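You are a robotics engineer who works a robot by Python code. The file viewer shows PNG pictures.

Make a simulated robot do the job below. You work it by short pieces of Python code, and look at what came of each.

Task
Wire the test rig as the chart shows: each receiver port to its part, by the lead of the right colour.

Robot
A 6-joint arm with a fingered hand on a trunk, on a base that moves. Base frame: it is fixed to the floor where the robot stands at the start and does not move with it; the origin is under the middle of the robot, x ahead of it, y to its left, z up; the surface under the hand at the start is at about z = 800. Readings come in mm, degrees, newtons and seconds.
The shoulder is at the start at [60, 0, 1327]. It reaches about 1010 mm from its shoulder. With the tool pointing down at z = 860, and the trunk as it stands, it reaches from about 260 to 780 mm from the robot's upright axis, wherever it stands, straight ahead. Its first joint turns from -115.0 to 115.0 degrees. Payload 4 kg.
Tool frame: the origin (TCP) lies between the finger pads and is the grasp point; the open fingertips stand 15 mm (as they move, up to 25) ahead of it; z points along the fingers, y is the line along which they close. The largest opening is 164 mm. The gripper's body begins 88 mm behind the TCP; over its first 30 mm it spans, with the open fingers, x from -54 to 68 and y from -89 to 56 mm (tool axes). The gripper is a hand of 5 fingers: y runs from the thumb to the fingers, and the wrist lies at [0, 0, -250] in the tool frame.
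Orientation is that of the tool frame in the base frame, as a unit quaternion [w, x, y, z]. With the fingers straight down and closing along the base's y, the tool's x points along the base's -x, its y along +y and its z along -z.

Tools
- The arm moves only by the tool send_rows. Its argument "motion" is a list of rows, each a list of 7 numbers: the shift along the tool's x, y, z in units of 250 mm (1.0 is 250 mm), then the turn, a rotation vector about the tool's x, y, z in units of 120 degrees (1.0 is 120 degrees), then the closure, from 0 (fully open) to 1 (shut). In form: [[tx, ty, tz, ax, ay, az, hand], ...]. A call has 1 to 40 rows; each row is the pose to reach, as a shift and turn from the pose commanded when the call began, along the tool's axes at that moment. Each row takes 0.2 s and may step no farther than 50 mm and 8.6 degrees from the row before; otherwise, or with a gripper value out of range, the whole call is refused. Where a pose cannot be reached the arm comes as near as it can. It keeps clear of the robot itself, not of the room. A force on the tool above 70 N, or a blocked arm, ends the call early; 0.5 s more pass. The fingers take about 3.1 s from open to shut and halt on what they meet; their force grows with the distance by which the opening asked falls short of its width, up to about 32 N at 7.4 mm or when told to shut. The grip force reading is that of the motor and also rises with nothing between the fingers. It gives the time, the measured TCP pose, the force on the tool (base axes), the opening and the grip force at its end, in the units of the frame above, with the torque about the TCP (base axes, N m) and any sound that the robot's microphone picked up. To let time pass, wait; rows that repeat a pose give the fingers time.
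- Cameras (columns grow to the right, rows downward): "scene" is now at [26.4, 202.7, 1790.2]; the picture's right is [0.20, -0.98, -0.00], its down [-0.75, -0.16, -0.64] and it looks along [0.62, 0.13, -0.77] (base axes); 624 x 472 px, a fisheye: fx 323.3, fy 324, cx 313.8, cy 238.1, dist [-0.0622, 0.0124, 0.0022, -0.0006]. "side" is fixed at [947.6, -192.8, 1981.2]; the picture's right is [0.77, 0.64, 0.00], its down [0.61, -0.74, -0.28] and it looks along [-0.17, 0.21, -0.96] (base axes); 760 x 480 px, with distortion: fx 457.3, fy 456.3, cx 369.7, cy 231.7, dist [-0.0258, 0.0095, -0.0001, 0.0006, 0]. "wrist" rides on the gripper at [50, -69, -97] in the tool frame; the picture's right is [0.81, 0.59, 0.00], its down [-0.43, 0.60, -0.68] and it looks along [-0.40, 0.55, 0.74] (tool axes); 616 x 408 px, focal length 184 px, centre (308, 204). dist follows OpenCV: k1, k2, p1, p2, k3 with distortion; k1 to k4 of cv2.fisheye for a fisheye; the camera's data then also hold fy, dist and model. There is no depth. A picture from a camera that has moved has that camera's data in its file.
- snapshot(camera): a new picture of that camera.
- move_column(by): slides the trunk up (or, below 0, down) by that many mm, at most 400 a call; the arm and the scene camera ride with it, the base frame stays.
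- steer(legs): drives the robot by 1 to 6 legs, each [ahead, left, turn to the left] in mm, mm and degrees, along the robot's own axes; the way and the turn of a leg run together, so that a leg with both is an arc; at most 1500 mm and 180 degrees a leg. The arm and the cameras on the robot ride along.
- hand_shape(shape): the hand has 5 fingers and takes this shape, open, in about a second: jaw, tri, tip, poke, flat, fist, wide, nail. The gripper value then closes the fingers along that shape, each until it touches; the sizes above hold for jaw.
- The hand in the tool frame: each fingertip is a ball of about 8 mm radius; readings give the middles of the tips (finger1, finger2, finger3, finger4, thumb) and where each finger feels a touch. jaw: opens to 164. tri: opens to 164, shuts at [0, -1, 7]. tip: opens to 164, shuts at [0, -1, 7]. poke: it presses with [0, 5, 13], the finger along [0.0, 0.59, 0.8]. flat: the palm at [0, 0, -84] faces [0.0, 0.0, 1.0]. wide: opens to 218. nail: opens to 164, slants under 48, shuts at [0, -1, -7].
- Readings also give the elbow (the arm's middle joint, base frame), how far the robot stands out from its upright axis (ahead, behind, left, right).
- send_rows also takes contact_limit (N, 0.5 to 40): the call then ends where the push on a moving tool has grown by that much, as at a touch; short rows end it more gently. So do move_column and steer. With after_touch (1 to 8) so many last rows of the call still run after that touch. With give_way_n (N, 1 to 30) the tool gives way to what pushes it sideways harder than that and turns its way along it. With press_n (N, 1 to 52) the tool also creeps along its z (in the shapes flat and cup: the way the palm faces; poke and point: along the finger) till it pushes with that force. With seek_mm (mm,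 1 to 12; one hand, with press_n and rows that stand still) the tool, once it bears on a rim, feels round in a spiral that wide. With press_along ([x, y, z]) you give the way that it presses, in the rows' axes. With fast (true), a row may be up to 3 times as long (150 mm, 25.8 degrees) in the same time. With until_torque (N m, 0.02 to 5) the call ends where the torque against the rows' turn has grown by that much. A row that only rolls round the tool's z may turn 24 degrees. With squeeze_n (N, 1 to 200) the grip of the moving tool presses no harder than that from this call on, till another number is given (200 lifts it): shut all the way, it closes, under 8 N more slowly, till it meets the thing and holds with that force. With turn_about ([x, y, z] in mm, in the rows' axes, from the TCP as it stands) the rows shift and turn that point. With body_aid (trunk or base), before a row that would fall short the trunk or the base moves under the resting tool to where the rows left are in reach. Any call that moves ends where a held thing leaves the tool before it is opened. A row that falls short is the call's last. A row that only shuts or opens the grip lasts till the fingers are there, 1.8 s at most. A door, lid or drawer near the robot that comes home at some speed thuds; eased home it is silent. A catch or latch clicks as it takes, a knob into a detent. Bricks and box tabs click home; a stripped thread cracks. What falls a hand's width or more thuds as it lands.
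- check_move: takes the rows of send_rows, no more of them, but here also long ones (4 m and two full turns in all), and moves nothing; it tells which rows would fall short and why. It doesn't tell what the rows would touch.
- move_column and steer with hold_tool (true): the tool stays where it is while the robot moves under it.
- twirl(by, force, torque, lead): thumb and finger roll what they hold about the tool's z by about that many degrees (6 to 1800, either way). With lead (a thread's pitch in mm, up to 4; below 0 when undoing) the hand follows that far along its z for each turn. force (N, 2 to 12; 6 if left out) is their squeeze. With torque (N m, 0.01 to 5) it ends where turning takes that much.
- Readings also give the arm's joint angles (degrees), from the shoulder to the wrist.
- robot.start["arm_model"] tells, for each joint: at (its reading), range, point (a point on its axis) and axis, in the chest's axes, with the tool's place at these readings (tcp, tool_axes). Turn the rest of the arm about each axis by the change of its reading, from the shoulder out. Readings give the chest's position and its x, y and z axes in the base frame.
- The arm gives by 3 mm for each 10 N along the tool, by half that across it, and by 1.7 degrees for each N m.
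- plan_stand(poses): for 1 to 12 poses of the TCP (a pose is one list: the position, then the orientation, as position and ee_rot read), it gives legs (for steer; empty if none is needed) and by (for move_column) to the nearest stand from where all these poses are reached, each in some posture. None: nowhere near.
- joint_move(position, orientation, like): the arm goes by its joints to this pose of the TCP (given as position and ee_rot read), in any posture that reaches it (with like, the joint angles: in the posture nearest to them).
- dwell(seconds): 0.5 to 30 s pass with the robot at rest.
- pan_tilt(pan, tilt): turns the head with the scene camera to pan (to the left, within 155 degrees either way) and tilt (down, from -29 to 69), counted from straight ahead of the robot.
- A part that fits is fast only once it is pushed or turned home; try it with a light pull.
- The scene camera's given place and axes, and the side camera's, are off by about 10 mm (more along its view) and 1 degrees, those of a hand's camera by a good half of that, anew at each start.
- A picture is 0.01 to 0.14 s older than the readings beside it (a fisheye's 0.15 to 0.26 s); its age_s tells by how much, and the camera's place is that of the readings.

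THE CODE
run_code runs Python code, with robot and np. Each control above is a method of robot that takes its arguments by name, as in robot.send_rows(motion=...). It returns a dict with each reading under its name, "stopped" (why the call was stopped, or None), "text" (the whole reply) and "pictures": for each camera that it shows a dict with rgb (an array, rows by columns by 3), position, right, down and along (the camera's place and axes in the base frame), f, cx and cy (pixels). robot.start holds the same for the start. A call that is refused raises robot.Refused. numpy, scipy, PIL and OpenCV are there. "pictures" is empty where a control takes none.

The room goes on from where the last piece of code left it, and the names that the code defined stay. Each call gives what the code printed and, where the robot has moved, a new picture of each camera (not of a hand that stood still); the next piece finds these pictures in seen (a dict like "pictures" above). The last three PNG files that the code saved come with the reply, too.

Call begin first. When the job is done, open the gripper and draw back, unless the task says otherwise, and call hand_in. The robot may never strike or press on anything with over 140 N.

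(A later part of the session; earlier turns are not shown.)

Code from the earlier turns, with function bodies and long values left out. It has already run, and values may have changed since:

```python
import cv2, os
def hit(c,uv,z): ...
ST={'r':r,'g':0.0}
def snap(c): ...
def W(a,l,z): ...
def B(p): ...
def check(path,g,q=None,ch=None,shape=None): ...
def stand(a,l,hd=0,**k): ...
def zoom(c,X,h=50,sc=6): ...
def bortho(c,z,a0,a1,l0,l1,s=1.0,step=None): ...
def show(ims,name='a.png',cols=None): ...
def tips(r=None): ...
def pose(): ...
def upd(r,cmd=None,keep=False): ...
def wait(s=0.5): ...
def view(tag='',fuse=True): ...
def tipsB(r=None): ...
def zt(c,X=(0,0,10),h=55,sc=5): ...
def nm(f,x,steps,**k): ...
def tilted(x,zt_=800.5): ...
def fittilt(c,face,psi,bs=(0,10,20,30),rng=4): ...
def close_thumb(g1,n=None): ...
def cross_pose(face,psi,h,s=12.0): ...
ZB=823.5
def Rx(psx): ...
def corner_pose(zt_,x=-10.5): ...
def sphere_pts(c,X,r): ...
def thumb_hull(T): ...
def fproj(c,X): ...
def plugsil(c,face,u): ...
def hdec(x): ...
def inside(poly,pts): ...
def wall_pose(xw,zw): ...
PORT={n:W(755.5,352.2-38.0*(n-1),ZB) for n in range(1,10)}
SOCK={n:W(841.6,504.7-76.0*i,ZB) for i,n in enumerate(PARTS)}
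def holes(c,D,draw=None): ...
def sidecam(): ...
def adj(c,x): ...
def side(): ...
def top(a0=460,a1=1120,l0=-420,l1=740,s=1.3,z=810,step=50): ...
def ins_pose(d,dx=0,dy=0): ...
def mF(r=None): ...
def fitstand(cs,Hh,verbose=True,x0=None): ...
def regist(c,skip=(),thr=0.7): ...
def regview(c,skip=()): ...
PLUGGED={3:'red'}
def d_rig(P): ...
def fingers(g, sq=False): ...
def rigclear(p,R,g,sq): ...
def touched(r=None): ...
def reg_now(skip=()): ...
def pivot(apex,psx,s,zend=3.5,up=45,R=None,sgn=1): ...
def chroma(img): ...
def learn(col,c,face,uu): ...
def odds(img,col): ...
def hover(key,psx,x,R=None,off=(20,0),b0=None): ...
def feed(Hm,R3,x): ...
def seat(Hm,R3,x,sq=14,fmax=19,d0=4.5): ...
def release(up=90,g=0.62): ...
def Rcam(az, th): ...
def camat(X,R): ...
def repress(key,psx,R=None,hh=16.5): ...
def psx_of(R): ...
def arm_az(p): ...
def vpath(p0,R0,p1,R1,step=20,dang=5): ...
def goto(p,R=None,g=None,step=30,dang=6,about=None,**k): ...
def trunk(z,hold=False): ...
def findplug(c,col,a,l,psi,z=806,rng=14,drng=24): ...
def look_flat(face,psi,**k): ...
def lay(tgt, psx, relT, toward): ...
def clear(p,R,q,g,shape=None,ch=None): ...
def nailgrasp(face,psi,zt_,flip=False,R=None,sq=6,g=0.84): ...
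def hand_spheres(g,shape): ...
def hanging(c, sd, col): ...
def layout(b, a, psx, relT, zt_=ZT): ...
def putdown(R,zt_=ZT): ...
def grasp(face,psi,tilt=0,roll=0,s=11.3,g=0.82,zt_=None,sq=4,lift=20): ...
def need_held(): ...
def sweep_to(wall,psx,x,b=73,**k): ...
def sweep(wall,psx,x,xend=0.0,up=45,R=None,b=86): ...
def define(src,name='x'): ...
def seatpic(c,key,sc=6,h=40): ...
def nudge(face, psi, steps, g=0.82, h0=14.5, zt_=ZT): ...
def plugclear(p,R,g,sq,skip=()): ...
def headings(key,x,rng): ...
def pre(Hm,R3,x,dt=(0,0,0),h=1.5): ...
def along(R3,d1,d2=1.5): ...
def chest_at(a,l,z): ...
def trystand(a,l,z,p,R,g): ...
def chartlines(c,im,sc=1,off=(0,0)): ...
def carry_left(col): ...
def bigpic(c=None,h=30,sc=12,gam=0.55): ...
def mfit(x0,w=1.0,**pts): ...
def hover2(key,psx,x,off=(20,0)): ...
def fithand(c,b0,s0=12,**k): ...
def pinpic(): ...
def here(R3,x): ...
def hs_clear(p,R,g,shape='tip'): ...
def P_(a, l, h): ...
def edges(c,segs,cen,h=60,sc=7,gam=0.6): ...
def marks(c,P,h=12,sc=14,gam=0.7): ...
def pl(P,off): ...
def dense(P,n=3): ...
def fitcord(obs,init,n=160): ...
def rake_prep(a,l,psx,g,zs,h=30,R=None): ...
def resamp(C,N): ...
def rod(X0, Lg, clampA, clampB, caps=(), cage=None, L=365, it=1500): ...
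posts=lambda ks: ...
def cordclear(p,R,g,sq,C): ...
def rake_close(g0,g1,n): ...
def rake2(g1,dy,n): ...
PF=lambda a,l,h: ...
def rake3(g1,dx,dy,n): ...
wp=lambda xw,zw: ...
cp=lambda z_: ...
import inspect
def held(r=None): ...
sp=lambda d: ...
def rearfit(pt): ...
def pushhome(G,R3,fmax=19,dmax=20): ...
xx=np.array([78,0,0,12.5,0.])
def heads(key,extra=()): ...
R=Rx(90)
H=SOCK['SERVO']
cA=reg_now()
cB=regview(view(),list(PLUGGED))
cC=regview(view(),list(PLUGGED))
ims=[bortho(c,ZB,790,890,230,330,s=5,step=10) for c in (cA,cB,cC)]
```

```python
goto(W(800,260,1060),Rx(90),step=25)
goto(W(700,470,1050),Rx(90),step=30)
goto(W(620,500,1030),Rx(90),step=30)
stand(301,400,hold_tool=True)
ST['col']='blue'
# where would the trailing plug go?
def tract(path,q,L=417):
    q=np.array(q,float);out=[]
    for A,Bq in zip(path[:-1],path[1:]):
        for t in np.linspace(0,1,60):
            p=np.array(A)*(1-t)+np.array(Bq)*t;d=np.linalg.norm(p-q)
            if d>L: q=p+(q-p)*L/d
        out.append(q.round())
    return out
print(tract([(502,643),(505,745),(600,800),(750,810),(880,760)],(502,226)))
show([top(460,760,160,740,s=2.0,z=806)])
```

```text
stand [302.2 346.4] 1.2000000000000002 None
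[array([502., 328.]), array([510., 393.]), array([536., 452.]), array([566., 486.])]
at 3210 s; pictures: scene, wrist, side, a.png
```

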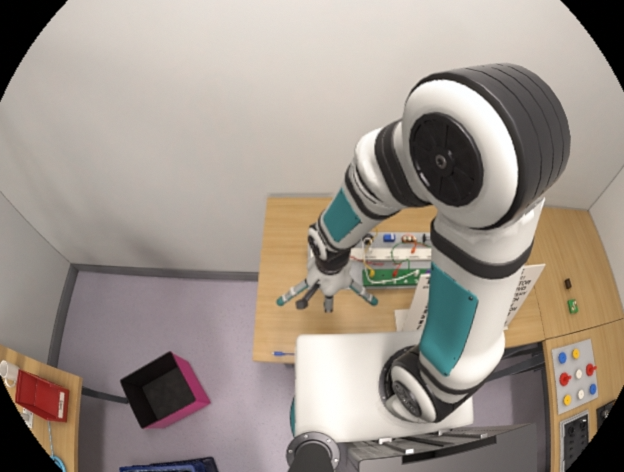

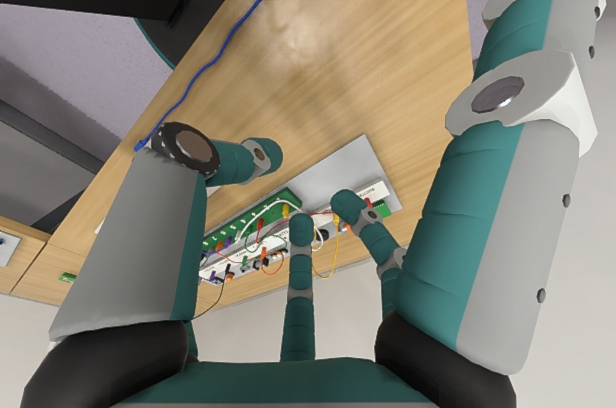

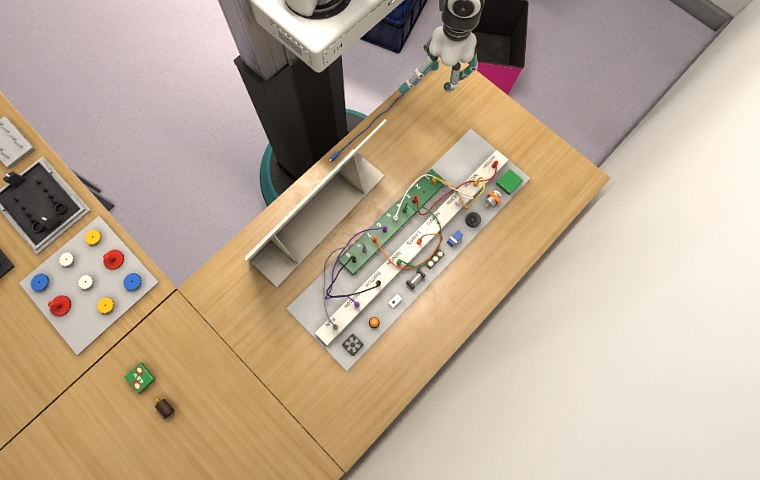

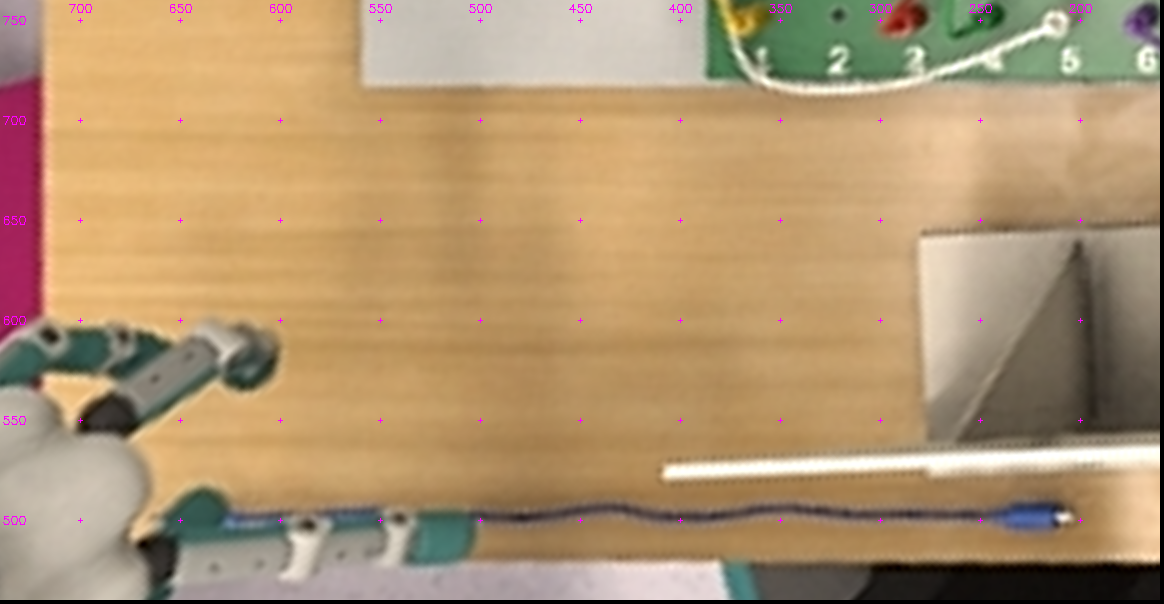

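```python
print(tract([(502,643),(505,735),(640,780),(800,770),(910,745)],(502,226)))
goto(W(520,640,930),Rx(90),step=25,g=0.72)
face,psi,im=look_flat(W(502,652,806),90,rng=8)
show([im,view(fuse=False)['rgb']])
```

```text
[array([502., 318.]), array([514., 383.]), array([546., 439.]), array([587., 481.])]
plug [501.4 654.  806. ] 90.0 0.379
at 3216 s; pictures: scene, wrist, side, a.png
```

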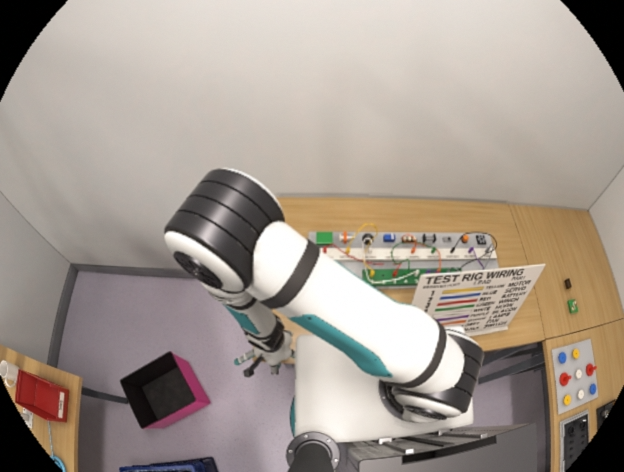

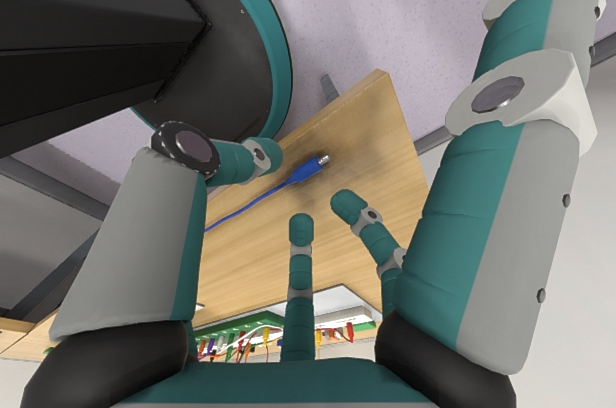

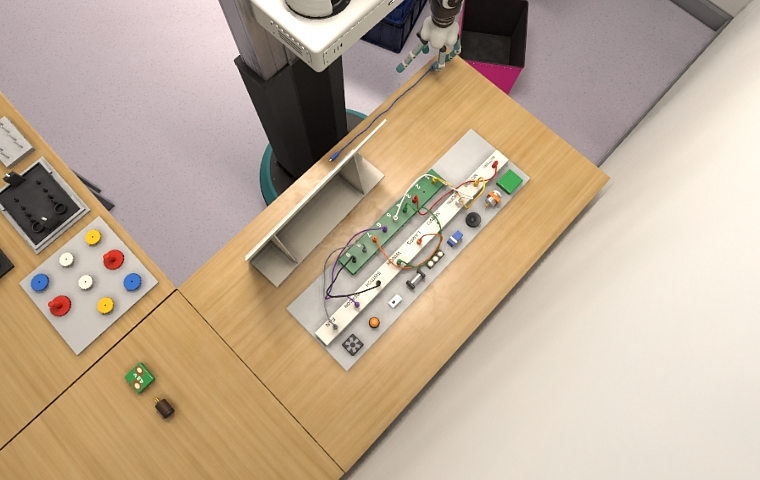

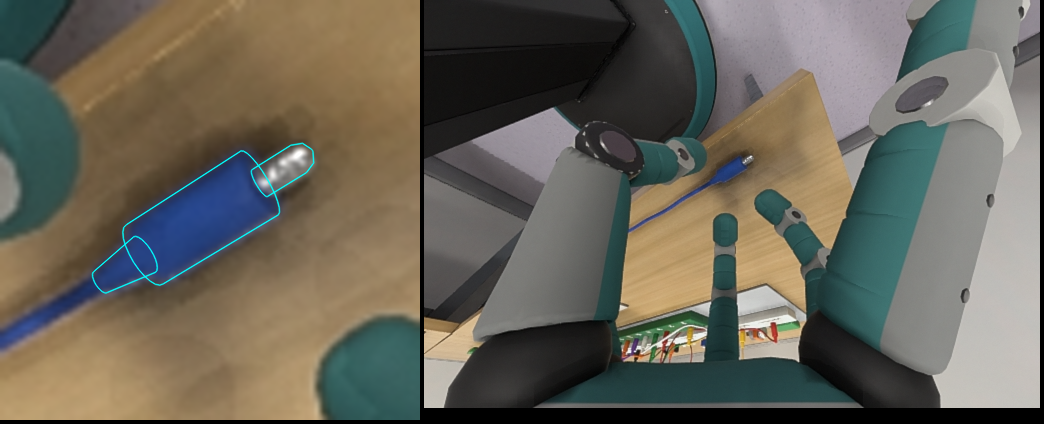

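```python
x,ims=grasp(face,psi,s=12,g=0.84,lift=12)
print(x);show(ims+[bigpic(h=36,sc=9)])
```

```text
rig clear [ 0.5 17. ] [0.5 4. ]
STOPPED stopped in row 8: the force on the tool changed by as much as was aske
tips down at [8.6 8.  8.4]
gap 10.9 ff 4.1 F [-0.4, -1.1, 0.0] tips [[100.5, -32.8, -0.5], [7.2, 10.4, 5.9], [-8.3, 9.8, 6.9], [-98.2, -31.9, 0.7], [0.8, -13.0, 6.7]] touch [None, [7.5, 4.5, 8.3], [-7.4, 5.2, 7.6], None, [-0.9, -8.4, 7.2]] stop None
[ 0.   0.   0.  12.   1.5]
at 3225 s; pictures: scene, wrist, side, a.png
```

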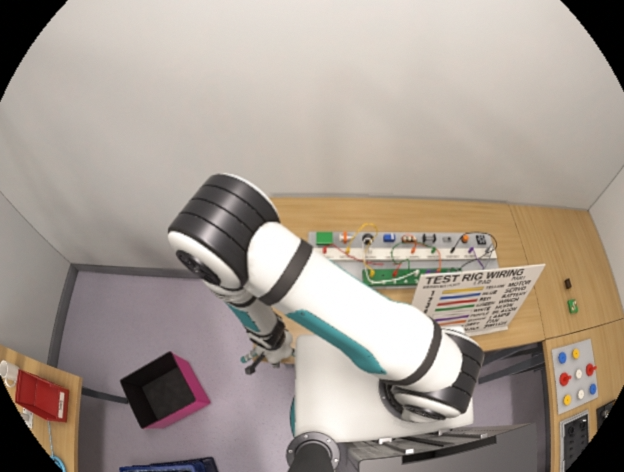

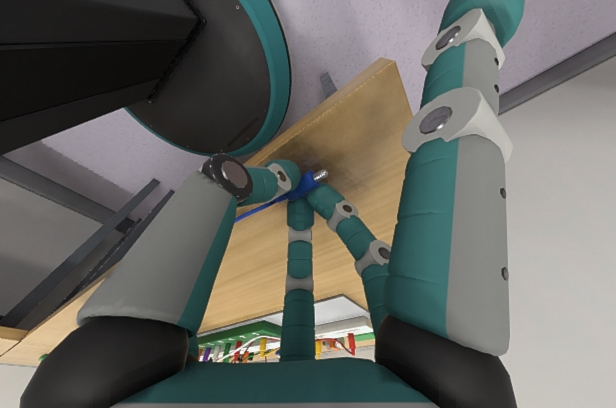

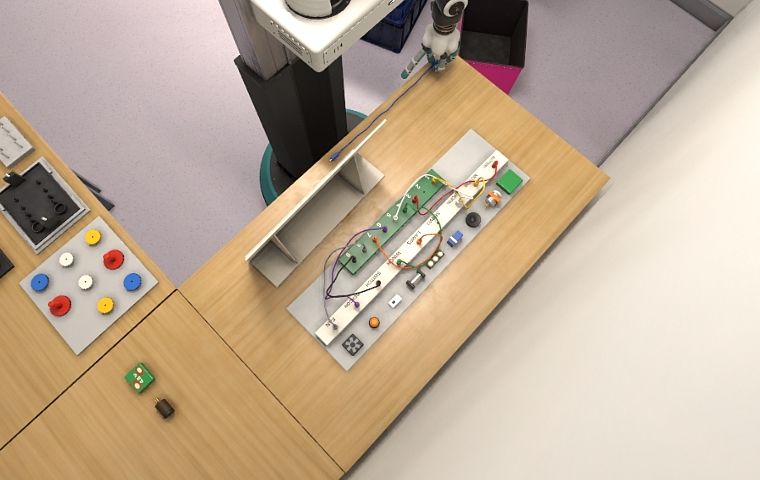

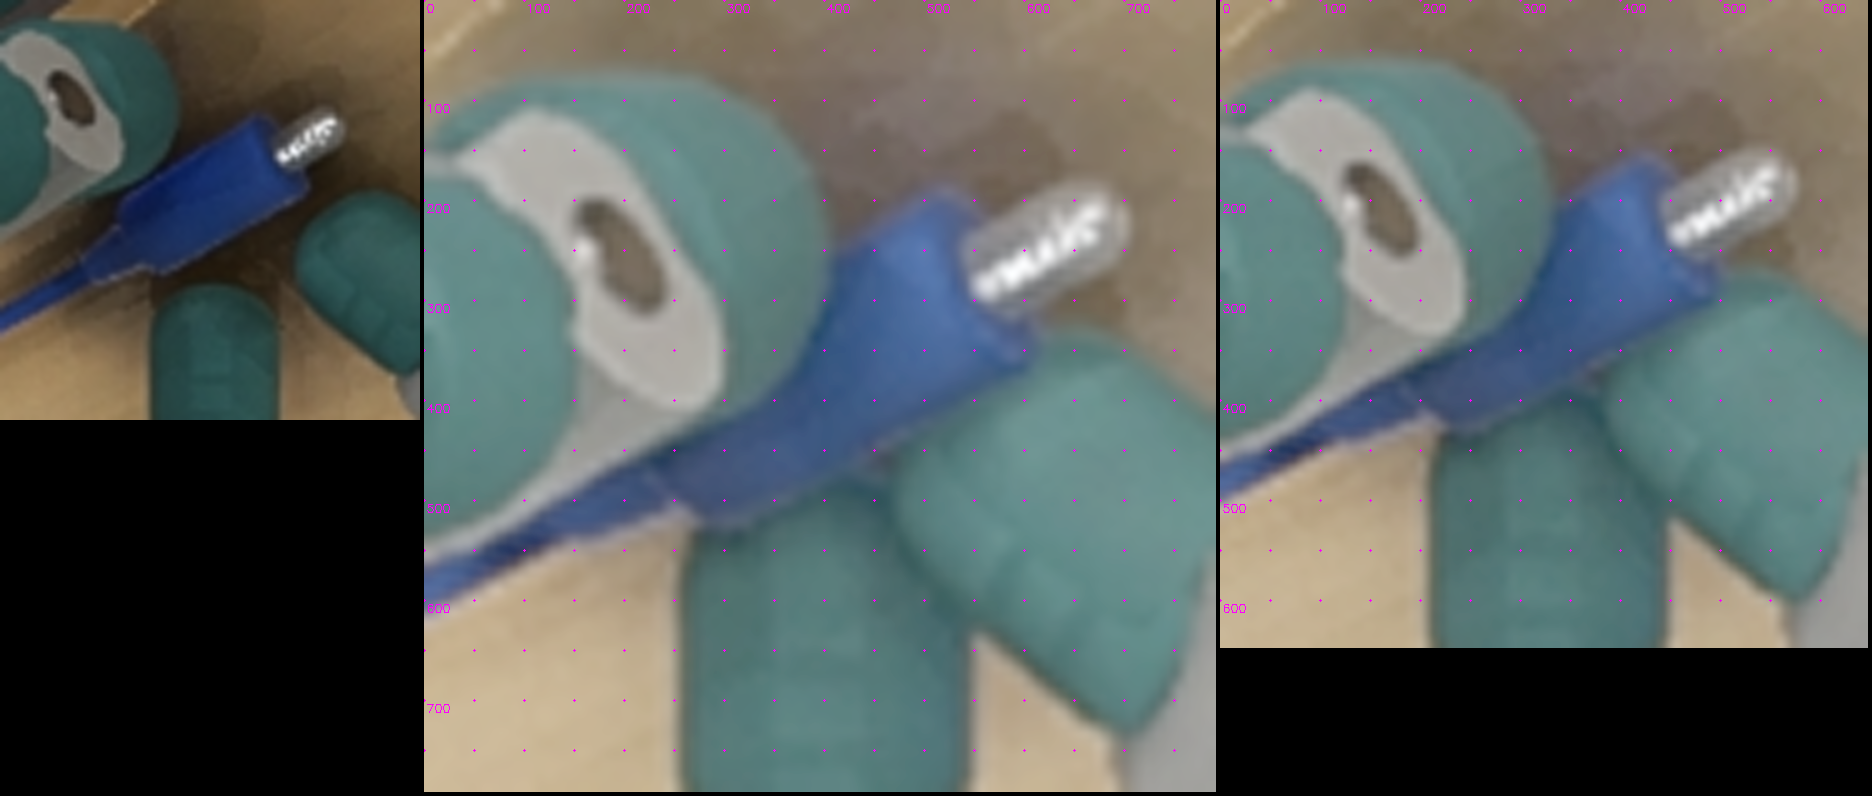

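```python
x,im=mfit([0,0,1.5,12,0.5],w=1,ball=(545,182),face=(455,230))
z=pose()[0][2];print(z)
goto(W(507,735,836),Rx(90),step=12);need_held()
s1=top(460,980,160,860,s=1.2,z=806)
goto(W(640,778,840),Rx(72),step=14,dang=4);need_held()
s2=top(460,980,160,860,s=1.2,z=806)
show([s1,s2,im],cols=2);tips()
```

```text
mfit [ 5.5  5.2  3.9 13.2 -0.2] 0.4 tip [22.7  0.6 12.6] centre [-0.4 -1.5 10.4]
826.9343215986299
gap 10.1 ff 4.0 F [0.1, -0.2, -0.6] tips [[100.5, -32.8, -0.5], [8.5, 9.4, 6.9], [-8.3, 9.6, 6.6], [-98.2, -31.9, 0.7], [0.7, -14.2, 7.0]] touch [None, [6.9, 4.9, 9.2], [-7.3, 3.3, 8.1], None, [-0.6, -7.8, 7.7]] stop None
at 3230 s; pictures: scene, wrist, side, a.png
```

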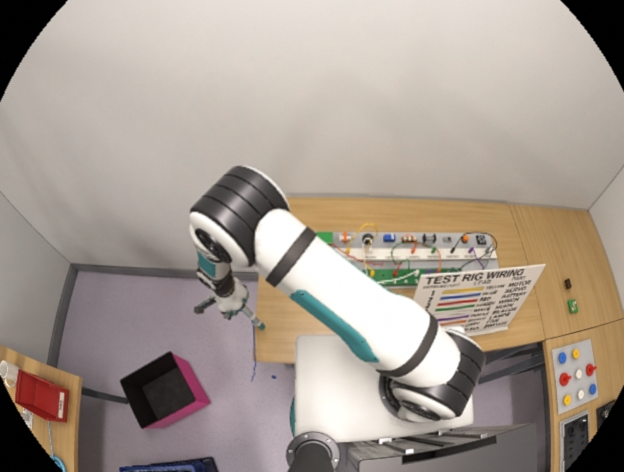

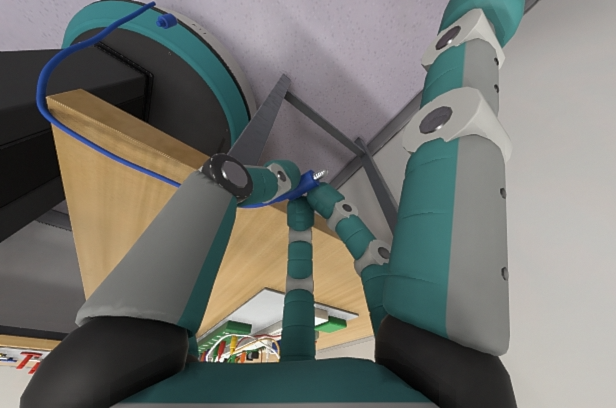

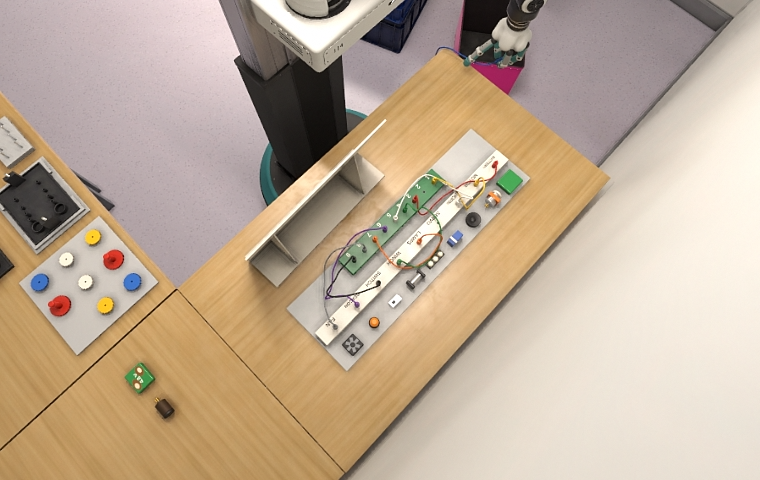

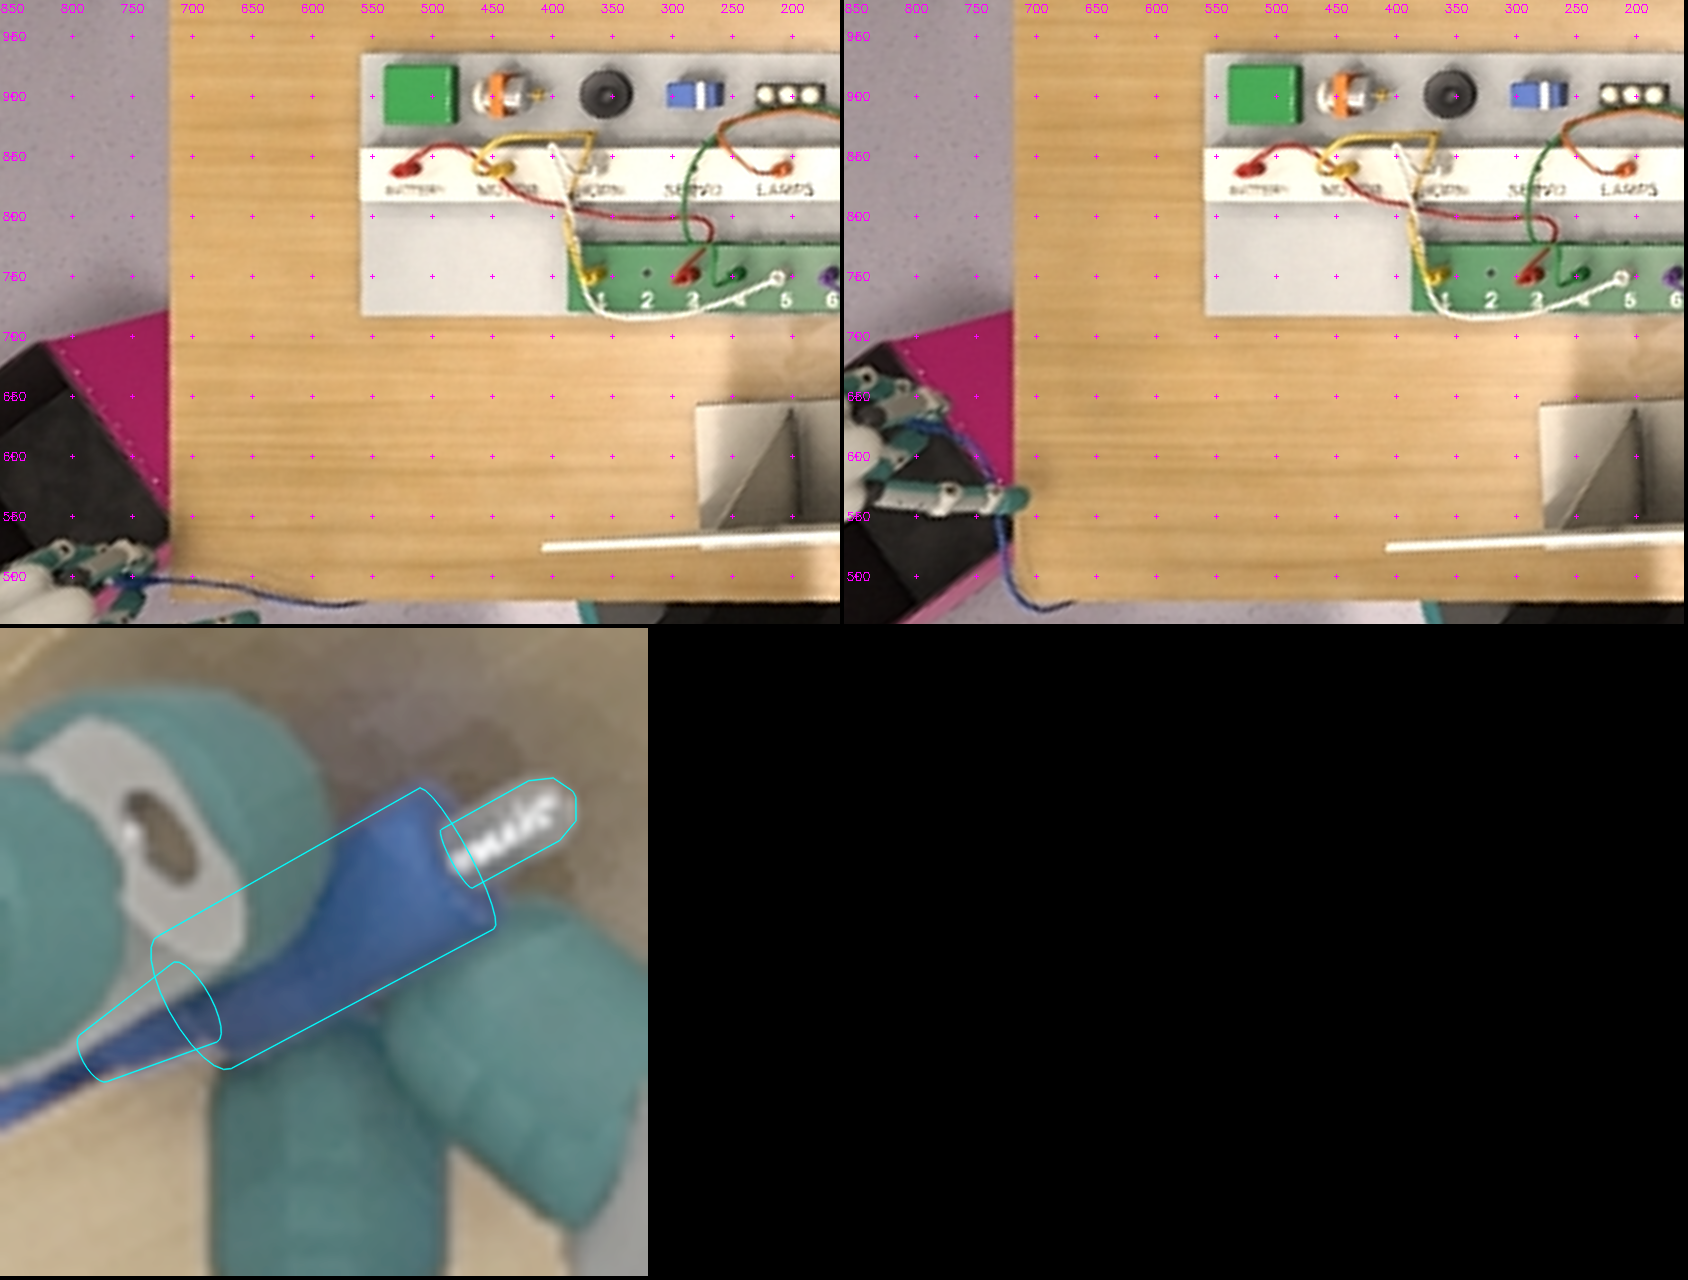

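```python
def crop(im,u0,v0,u1,v1,sc): return cv2.resize(im[v0:v1,u0:u1],None,fx=sc,fy=sc,interpolation=cv2.INTER_CUBIC)
w0=seen['wrist']['rgb'];s0=seen['scene']['rgb']
w1=snap('wrist');s1_=snap('scene')
show([crop(w0,20,0,240,140,3),crop(s0,210,320,320,400,5),crop(w1['rgb'],20,0,240,140,3),crop(s1_['rgb'],210,320,320,400,5)],cols=2);print(ST['r']['time'] if 'time' in ST['r'] else ST['r'].keys())
```

```text
dict_keys(['stopped', 'text', 't', 'position', 'ee_rot', 'wrist_force', 'torque', 'finger_gap', 'finger_force', 'shape', 'fingertips', 'touch', 'joint angles', 'elbow', "joints allow a turn about the tool's z of", 'trunk travel left (down, up)', 'robot x, y, heading', 'stands out', 'chest position', 'chest axes', 'head pan, tilt', 'pictures'])
at 3233 s; pictures: a.png
```

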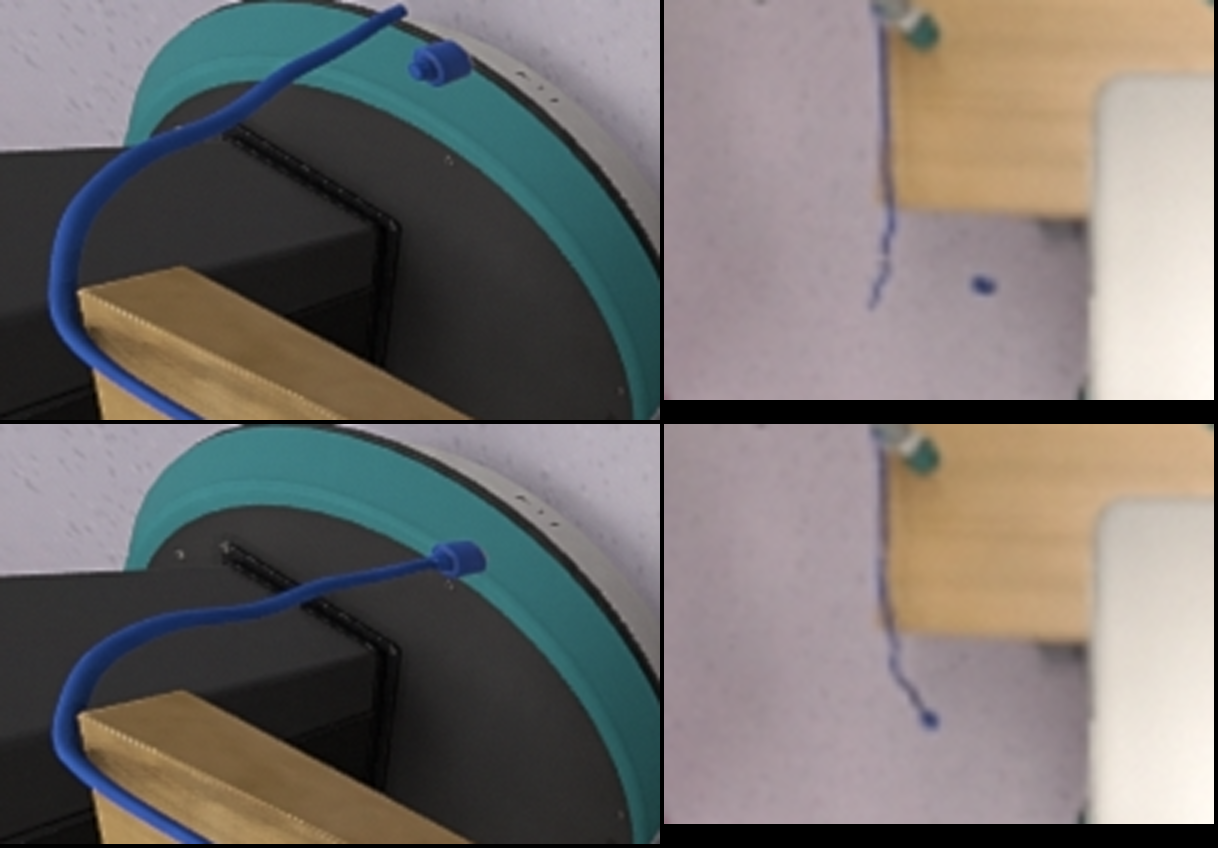

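```python
goto(W(640,690,838),Rx(35),step=12,dang=5);need_held();c1=view(fuse=False)
goto(W(600,550,838),Rx(10),step=12,dang=4);need_held();c2=view(fuse=False)
tips();show([c1['rgb'],c2['rgb'],bigpic(c2,h=36,sc=7),top(420,980,260,800,s=1.0,z=806)],cols=2)
```

```text
gap 10.4 ff 3.4 F [-0.7, 0.4, -0.2] tips [[100.5, -32.8, -0.5], [6.9, 10.9, 7.3], [-8.4, 9.8, 7.3], [-98.2, -31.9, 0.7], [0.4, -12.6, 5.1]] touch [None, [7.1, 5.1, 8.6], [-6.2, 5.9, 8.7], None, [-0.1, -7.3, 7.9]] stop None
at 3239 s; pictures: scene, wrist, side, a.png
```

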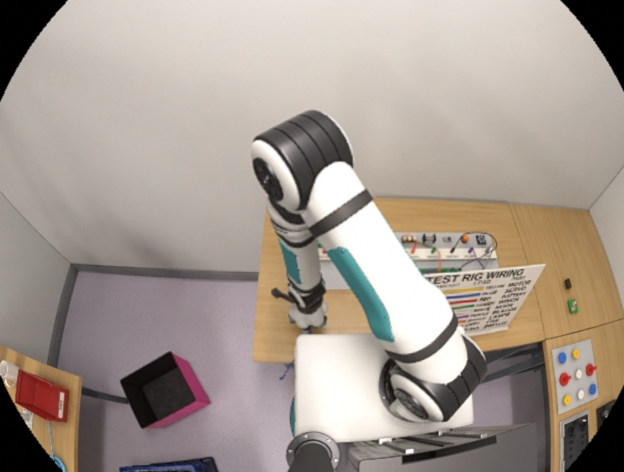

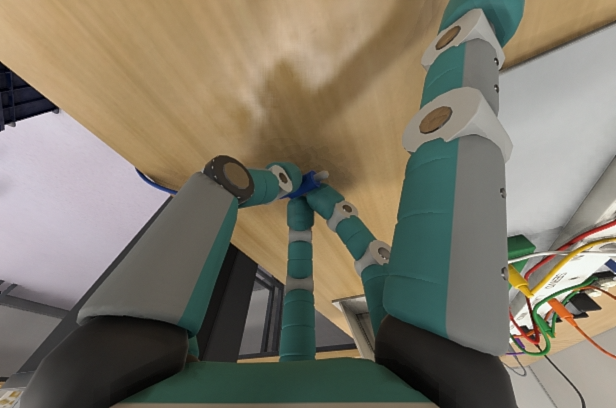

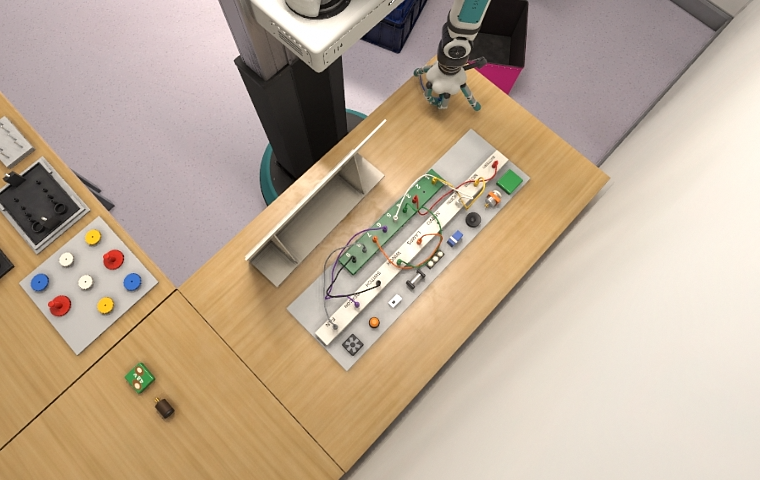

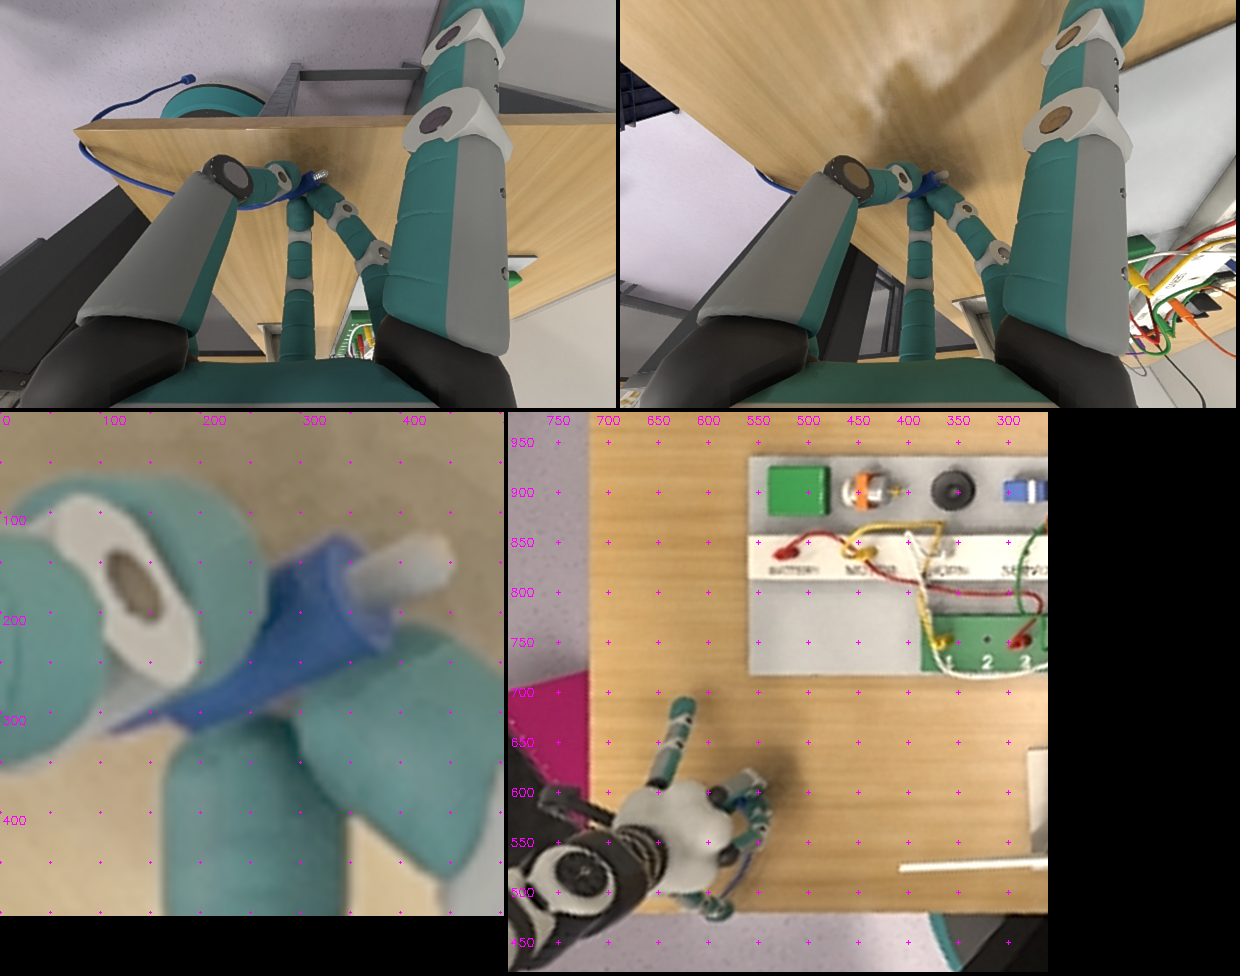

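```python
goto(W(740,560,840),Rx(15),step=14,dang=4)
goto(W(790,580,848),Rx(20),step=14,dang=4);need_held()
goto(W(830,582,850),Rx(20),step=12)
r=goto(W(930,585,850),Rx(20),step=5,contact_limit=2.0);need_held();c2=view(fuse=False)
tips();show([bigpic(c2,h=36,sc=7),top(420,1080,260,800,s=1.2,z=806)],cols=2)
```

```text
STOPPED stopped in row 1: the held thing left the tool; the commanded pose is 
Traceback (most recent call last):
  File "code343", line 2, in <module>
    goto(W(790,580,848),Rx(20),step=14,dang=4);need_held()
                                               ~~~~~~~~~^^
  File "code78", line 18, in need_held
    if not held(): raise RuntimeError('plug not held')
                   ^^^^^^^^^^^^^^^^^^^^^^^^^^^^^^^^^^^
RuntimeError: plug not held
at 3246 s; pictures: scene, wrist, side
```

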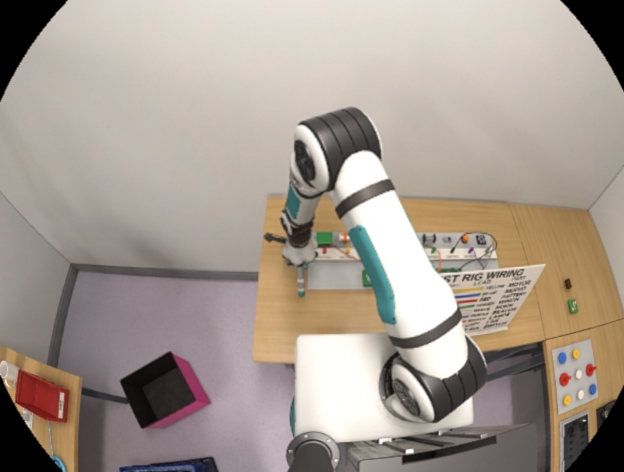

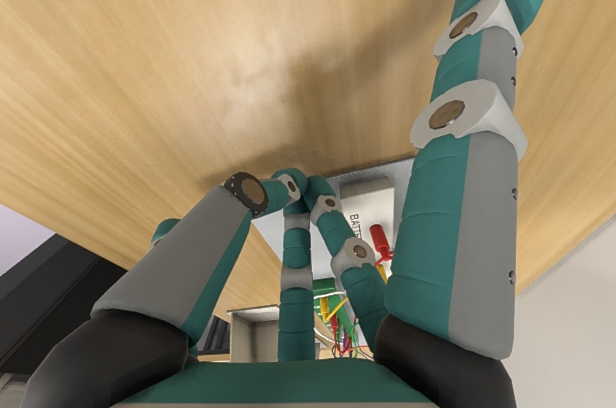

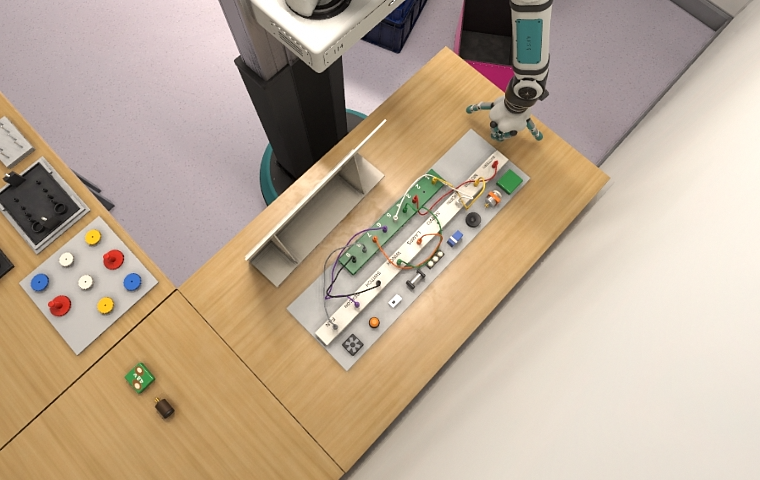

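```python
goto(W(760,620,960),Rx(20),step=20,g=0.6)
goto(W(560,800,960),Rx(0),step=30);wait();c=view(fuse=False)
print(ST['r']['trunk travel left (down, up)'],ST['r']['head pan, tilt'],ST['r']['stands out'])
show([cv2.resize(c['rgb'],None,fx=2,fy=2,interpolation=cv2.INTER_CUBIC)])
```

```text
[-840.0, 150.0] [0.1, 57.9] [393.0, 341.0, 544.0, 311.0]
at 3251 s; pictures: scene, wrist, side, a.png
```

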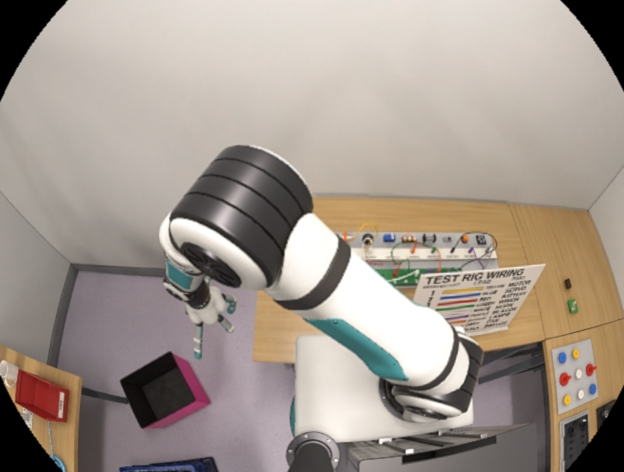

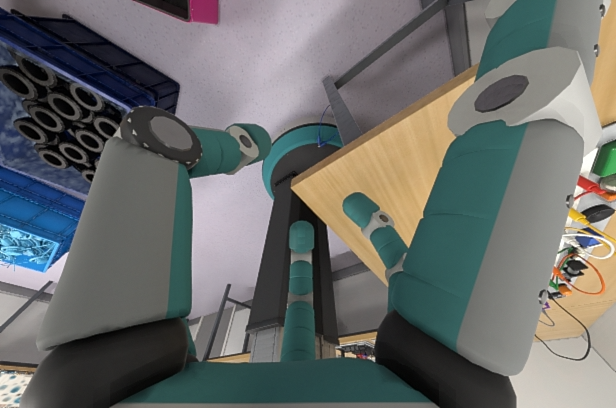

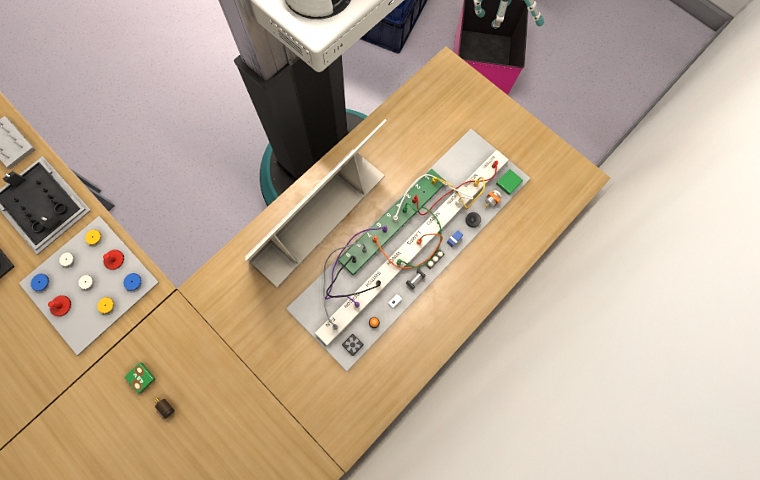

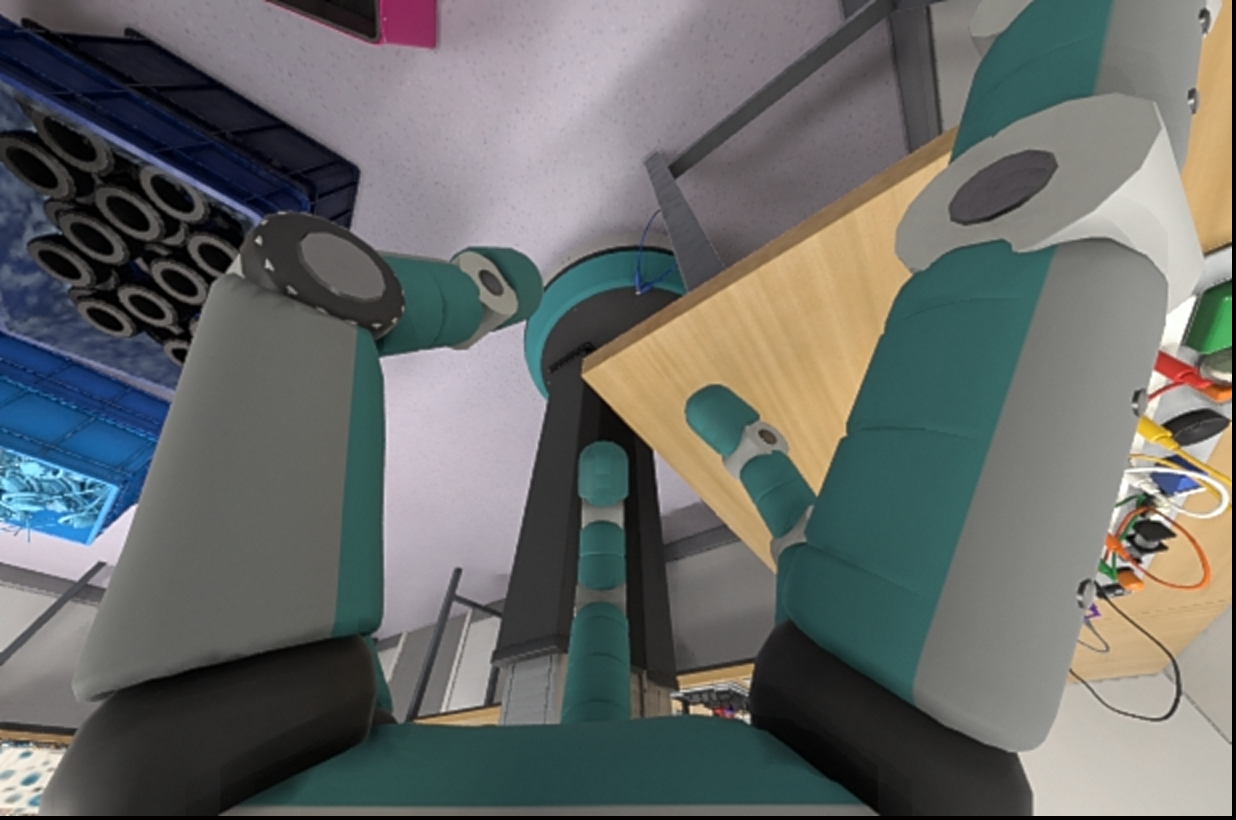

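```python
show([crop(c['rgb'],280,70,380,170,8)])
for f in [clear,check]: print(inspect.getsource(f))
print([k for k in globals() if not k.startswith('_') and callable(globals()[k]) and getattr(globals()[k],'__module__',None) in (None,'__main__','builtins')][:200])
```

```text
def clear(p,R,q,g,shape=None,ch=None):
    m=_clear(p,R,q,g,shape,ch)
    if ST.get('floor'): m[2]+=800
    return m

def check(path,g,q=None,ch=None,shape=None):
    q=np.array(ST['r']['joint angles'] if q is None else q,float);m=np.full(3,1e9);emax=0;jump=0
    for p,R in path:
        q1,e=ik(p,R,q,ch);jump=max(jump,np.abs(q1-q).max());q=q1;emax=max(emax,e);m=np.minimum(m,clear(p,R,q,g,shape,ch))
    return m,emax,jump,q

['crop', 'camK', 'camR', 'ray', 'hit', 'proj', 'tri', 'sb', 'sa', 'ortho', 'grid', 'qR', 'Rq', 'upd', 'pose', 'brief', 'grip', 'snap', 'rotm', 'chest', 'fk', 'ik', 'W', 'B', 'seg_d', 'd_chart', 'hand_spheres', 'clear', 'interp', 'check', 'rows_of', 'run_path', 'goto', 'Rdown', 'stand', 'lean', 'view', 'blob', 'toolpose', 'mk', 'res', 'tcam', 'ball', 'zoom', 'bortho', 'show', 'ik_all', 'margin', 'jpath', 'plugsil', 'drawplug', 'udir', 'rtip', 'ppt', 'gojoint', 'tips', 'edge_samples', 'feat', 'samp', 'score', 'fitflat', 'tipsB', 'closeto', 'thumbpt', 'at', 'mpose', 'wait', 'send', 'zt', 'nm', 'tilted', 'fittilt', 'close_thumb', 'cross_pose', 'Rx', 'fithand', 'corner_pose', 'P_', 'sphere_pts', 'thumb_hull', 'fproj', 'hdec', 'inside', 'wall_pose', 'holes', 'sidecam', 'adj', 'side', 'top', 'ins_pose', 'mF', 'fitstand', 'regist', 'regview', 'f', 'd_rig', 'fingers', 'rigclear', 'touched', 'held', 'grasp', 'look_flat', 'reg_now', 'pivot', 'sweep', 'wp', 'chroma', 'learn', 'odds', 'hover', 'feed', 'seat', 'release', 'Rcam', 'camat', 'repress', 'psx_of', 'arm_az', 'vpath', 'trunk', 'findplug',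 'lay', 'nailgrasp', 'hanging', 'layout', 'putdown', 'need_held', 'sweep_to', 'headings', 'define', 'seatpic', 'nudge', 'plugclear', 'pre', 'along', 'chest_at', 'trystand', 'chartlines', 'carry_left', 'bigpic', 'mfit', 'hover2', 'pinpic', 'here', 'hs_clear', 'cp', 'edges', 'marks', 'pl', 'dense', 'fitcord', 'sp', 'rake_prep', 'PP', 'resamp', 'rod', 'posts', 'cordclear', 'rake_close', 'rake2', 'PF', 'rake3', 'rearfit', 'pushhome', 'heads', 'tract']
at 3251 s; pictures: a.png
```

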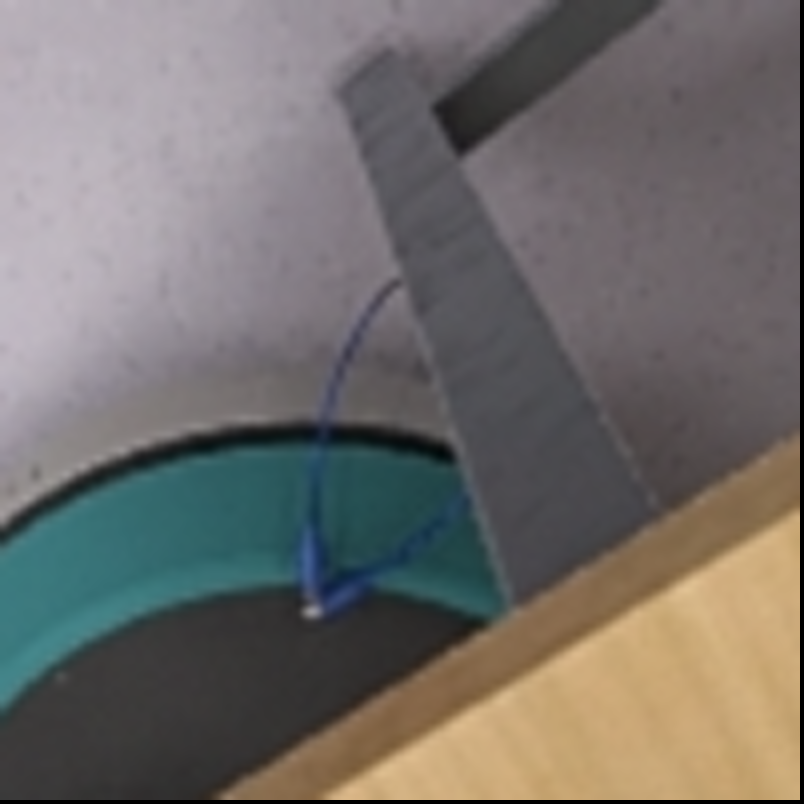

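```python
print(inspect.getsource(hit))
print('leg',B(hit(c,326,78,0)),'crate',B(hit(c,180,100,0)),'bin',B(hit(c,218,23,0)))
for z in (150,250,300,350): print(z,B(hit(c,319,145,z)),np.linalg.norm(B(hit(c,319,145,z))[:2]-[302,346]))
robot.pan_tilt(pan=110,tilt=60);sL=snap('scene')
robot.pan_tilt(pan=155,tilt=55);sB=snap('scene')
robot.pan_tilt(pan=-150,tilt=55);sR=snap('scene')
upd(robot.pan_tilt(pan=0,tilt=58),keep=True)
show([bortho(s,0,-1100,900,-700,1500,s=0.28,step=200) for s in (sL,sB,sR)])
```

```text
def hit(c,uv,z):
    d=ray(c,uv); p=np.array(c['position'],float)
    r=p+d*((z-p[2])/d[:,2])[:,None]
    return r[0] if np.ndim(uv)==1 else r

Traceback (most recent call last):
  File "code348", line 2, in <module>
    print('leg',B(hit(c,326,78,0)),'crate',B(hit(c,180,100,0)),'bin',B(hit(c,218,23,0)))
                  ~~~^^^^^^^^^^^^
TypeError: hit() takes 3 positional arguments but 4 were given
at 3251 s; pictures: none, as the robot has not moved
```

```python
print('leg',B(hit(c,(326,78),0)),'crate',B(hit(c,(180,100),0)),'bin',B(hit(c,(218,23),0)))
for z in (150,250,300,350): print(z,B(hit(c,(319,145),z)),np.linalg.norm(B(hit(c,(319,145),z))[:2]-[302,346]))
robot.pan_tilt(pan=110,tilt=60);sL=snap('scene')
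robot.pan_tilt(pan=155,tilt=55);sB=snap('scene')
robot.pan_tilt(pan=-150,tilt=55);sR=snap('scene')
upd(robot.pan_tilt(pan=0,tilt=58),keep=True)
show([bortho(s,0,-1100,900,-700,1500,s=0.28,step=200) for s in (sL,sB,sR)])
```

```text
leg [598.4 692.9   0. ] crate [ -57.5 1048.3    0. ] bin [ 338.8 1109.9    0. ]
150 [419.5 493.5 150. ] 188.61882303406603
250 [440.7 534.1 250. ] 233.7453468688416
300 [451.3 554.4 300. ] 256.3975710455197
350 [461.9 574.7 350. ] 279.08986175906665
at 3262 s; pictures: scene, wrist, side, a.png
```

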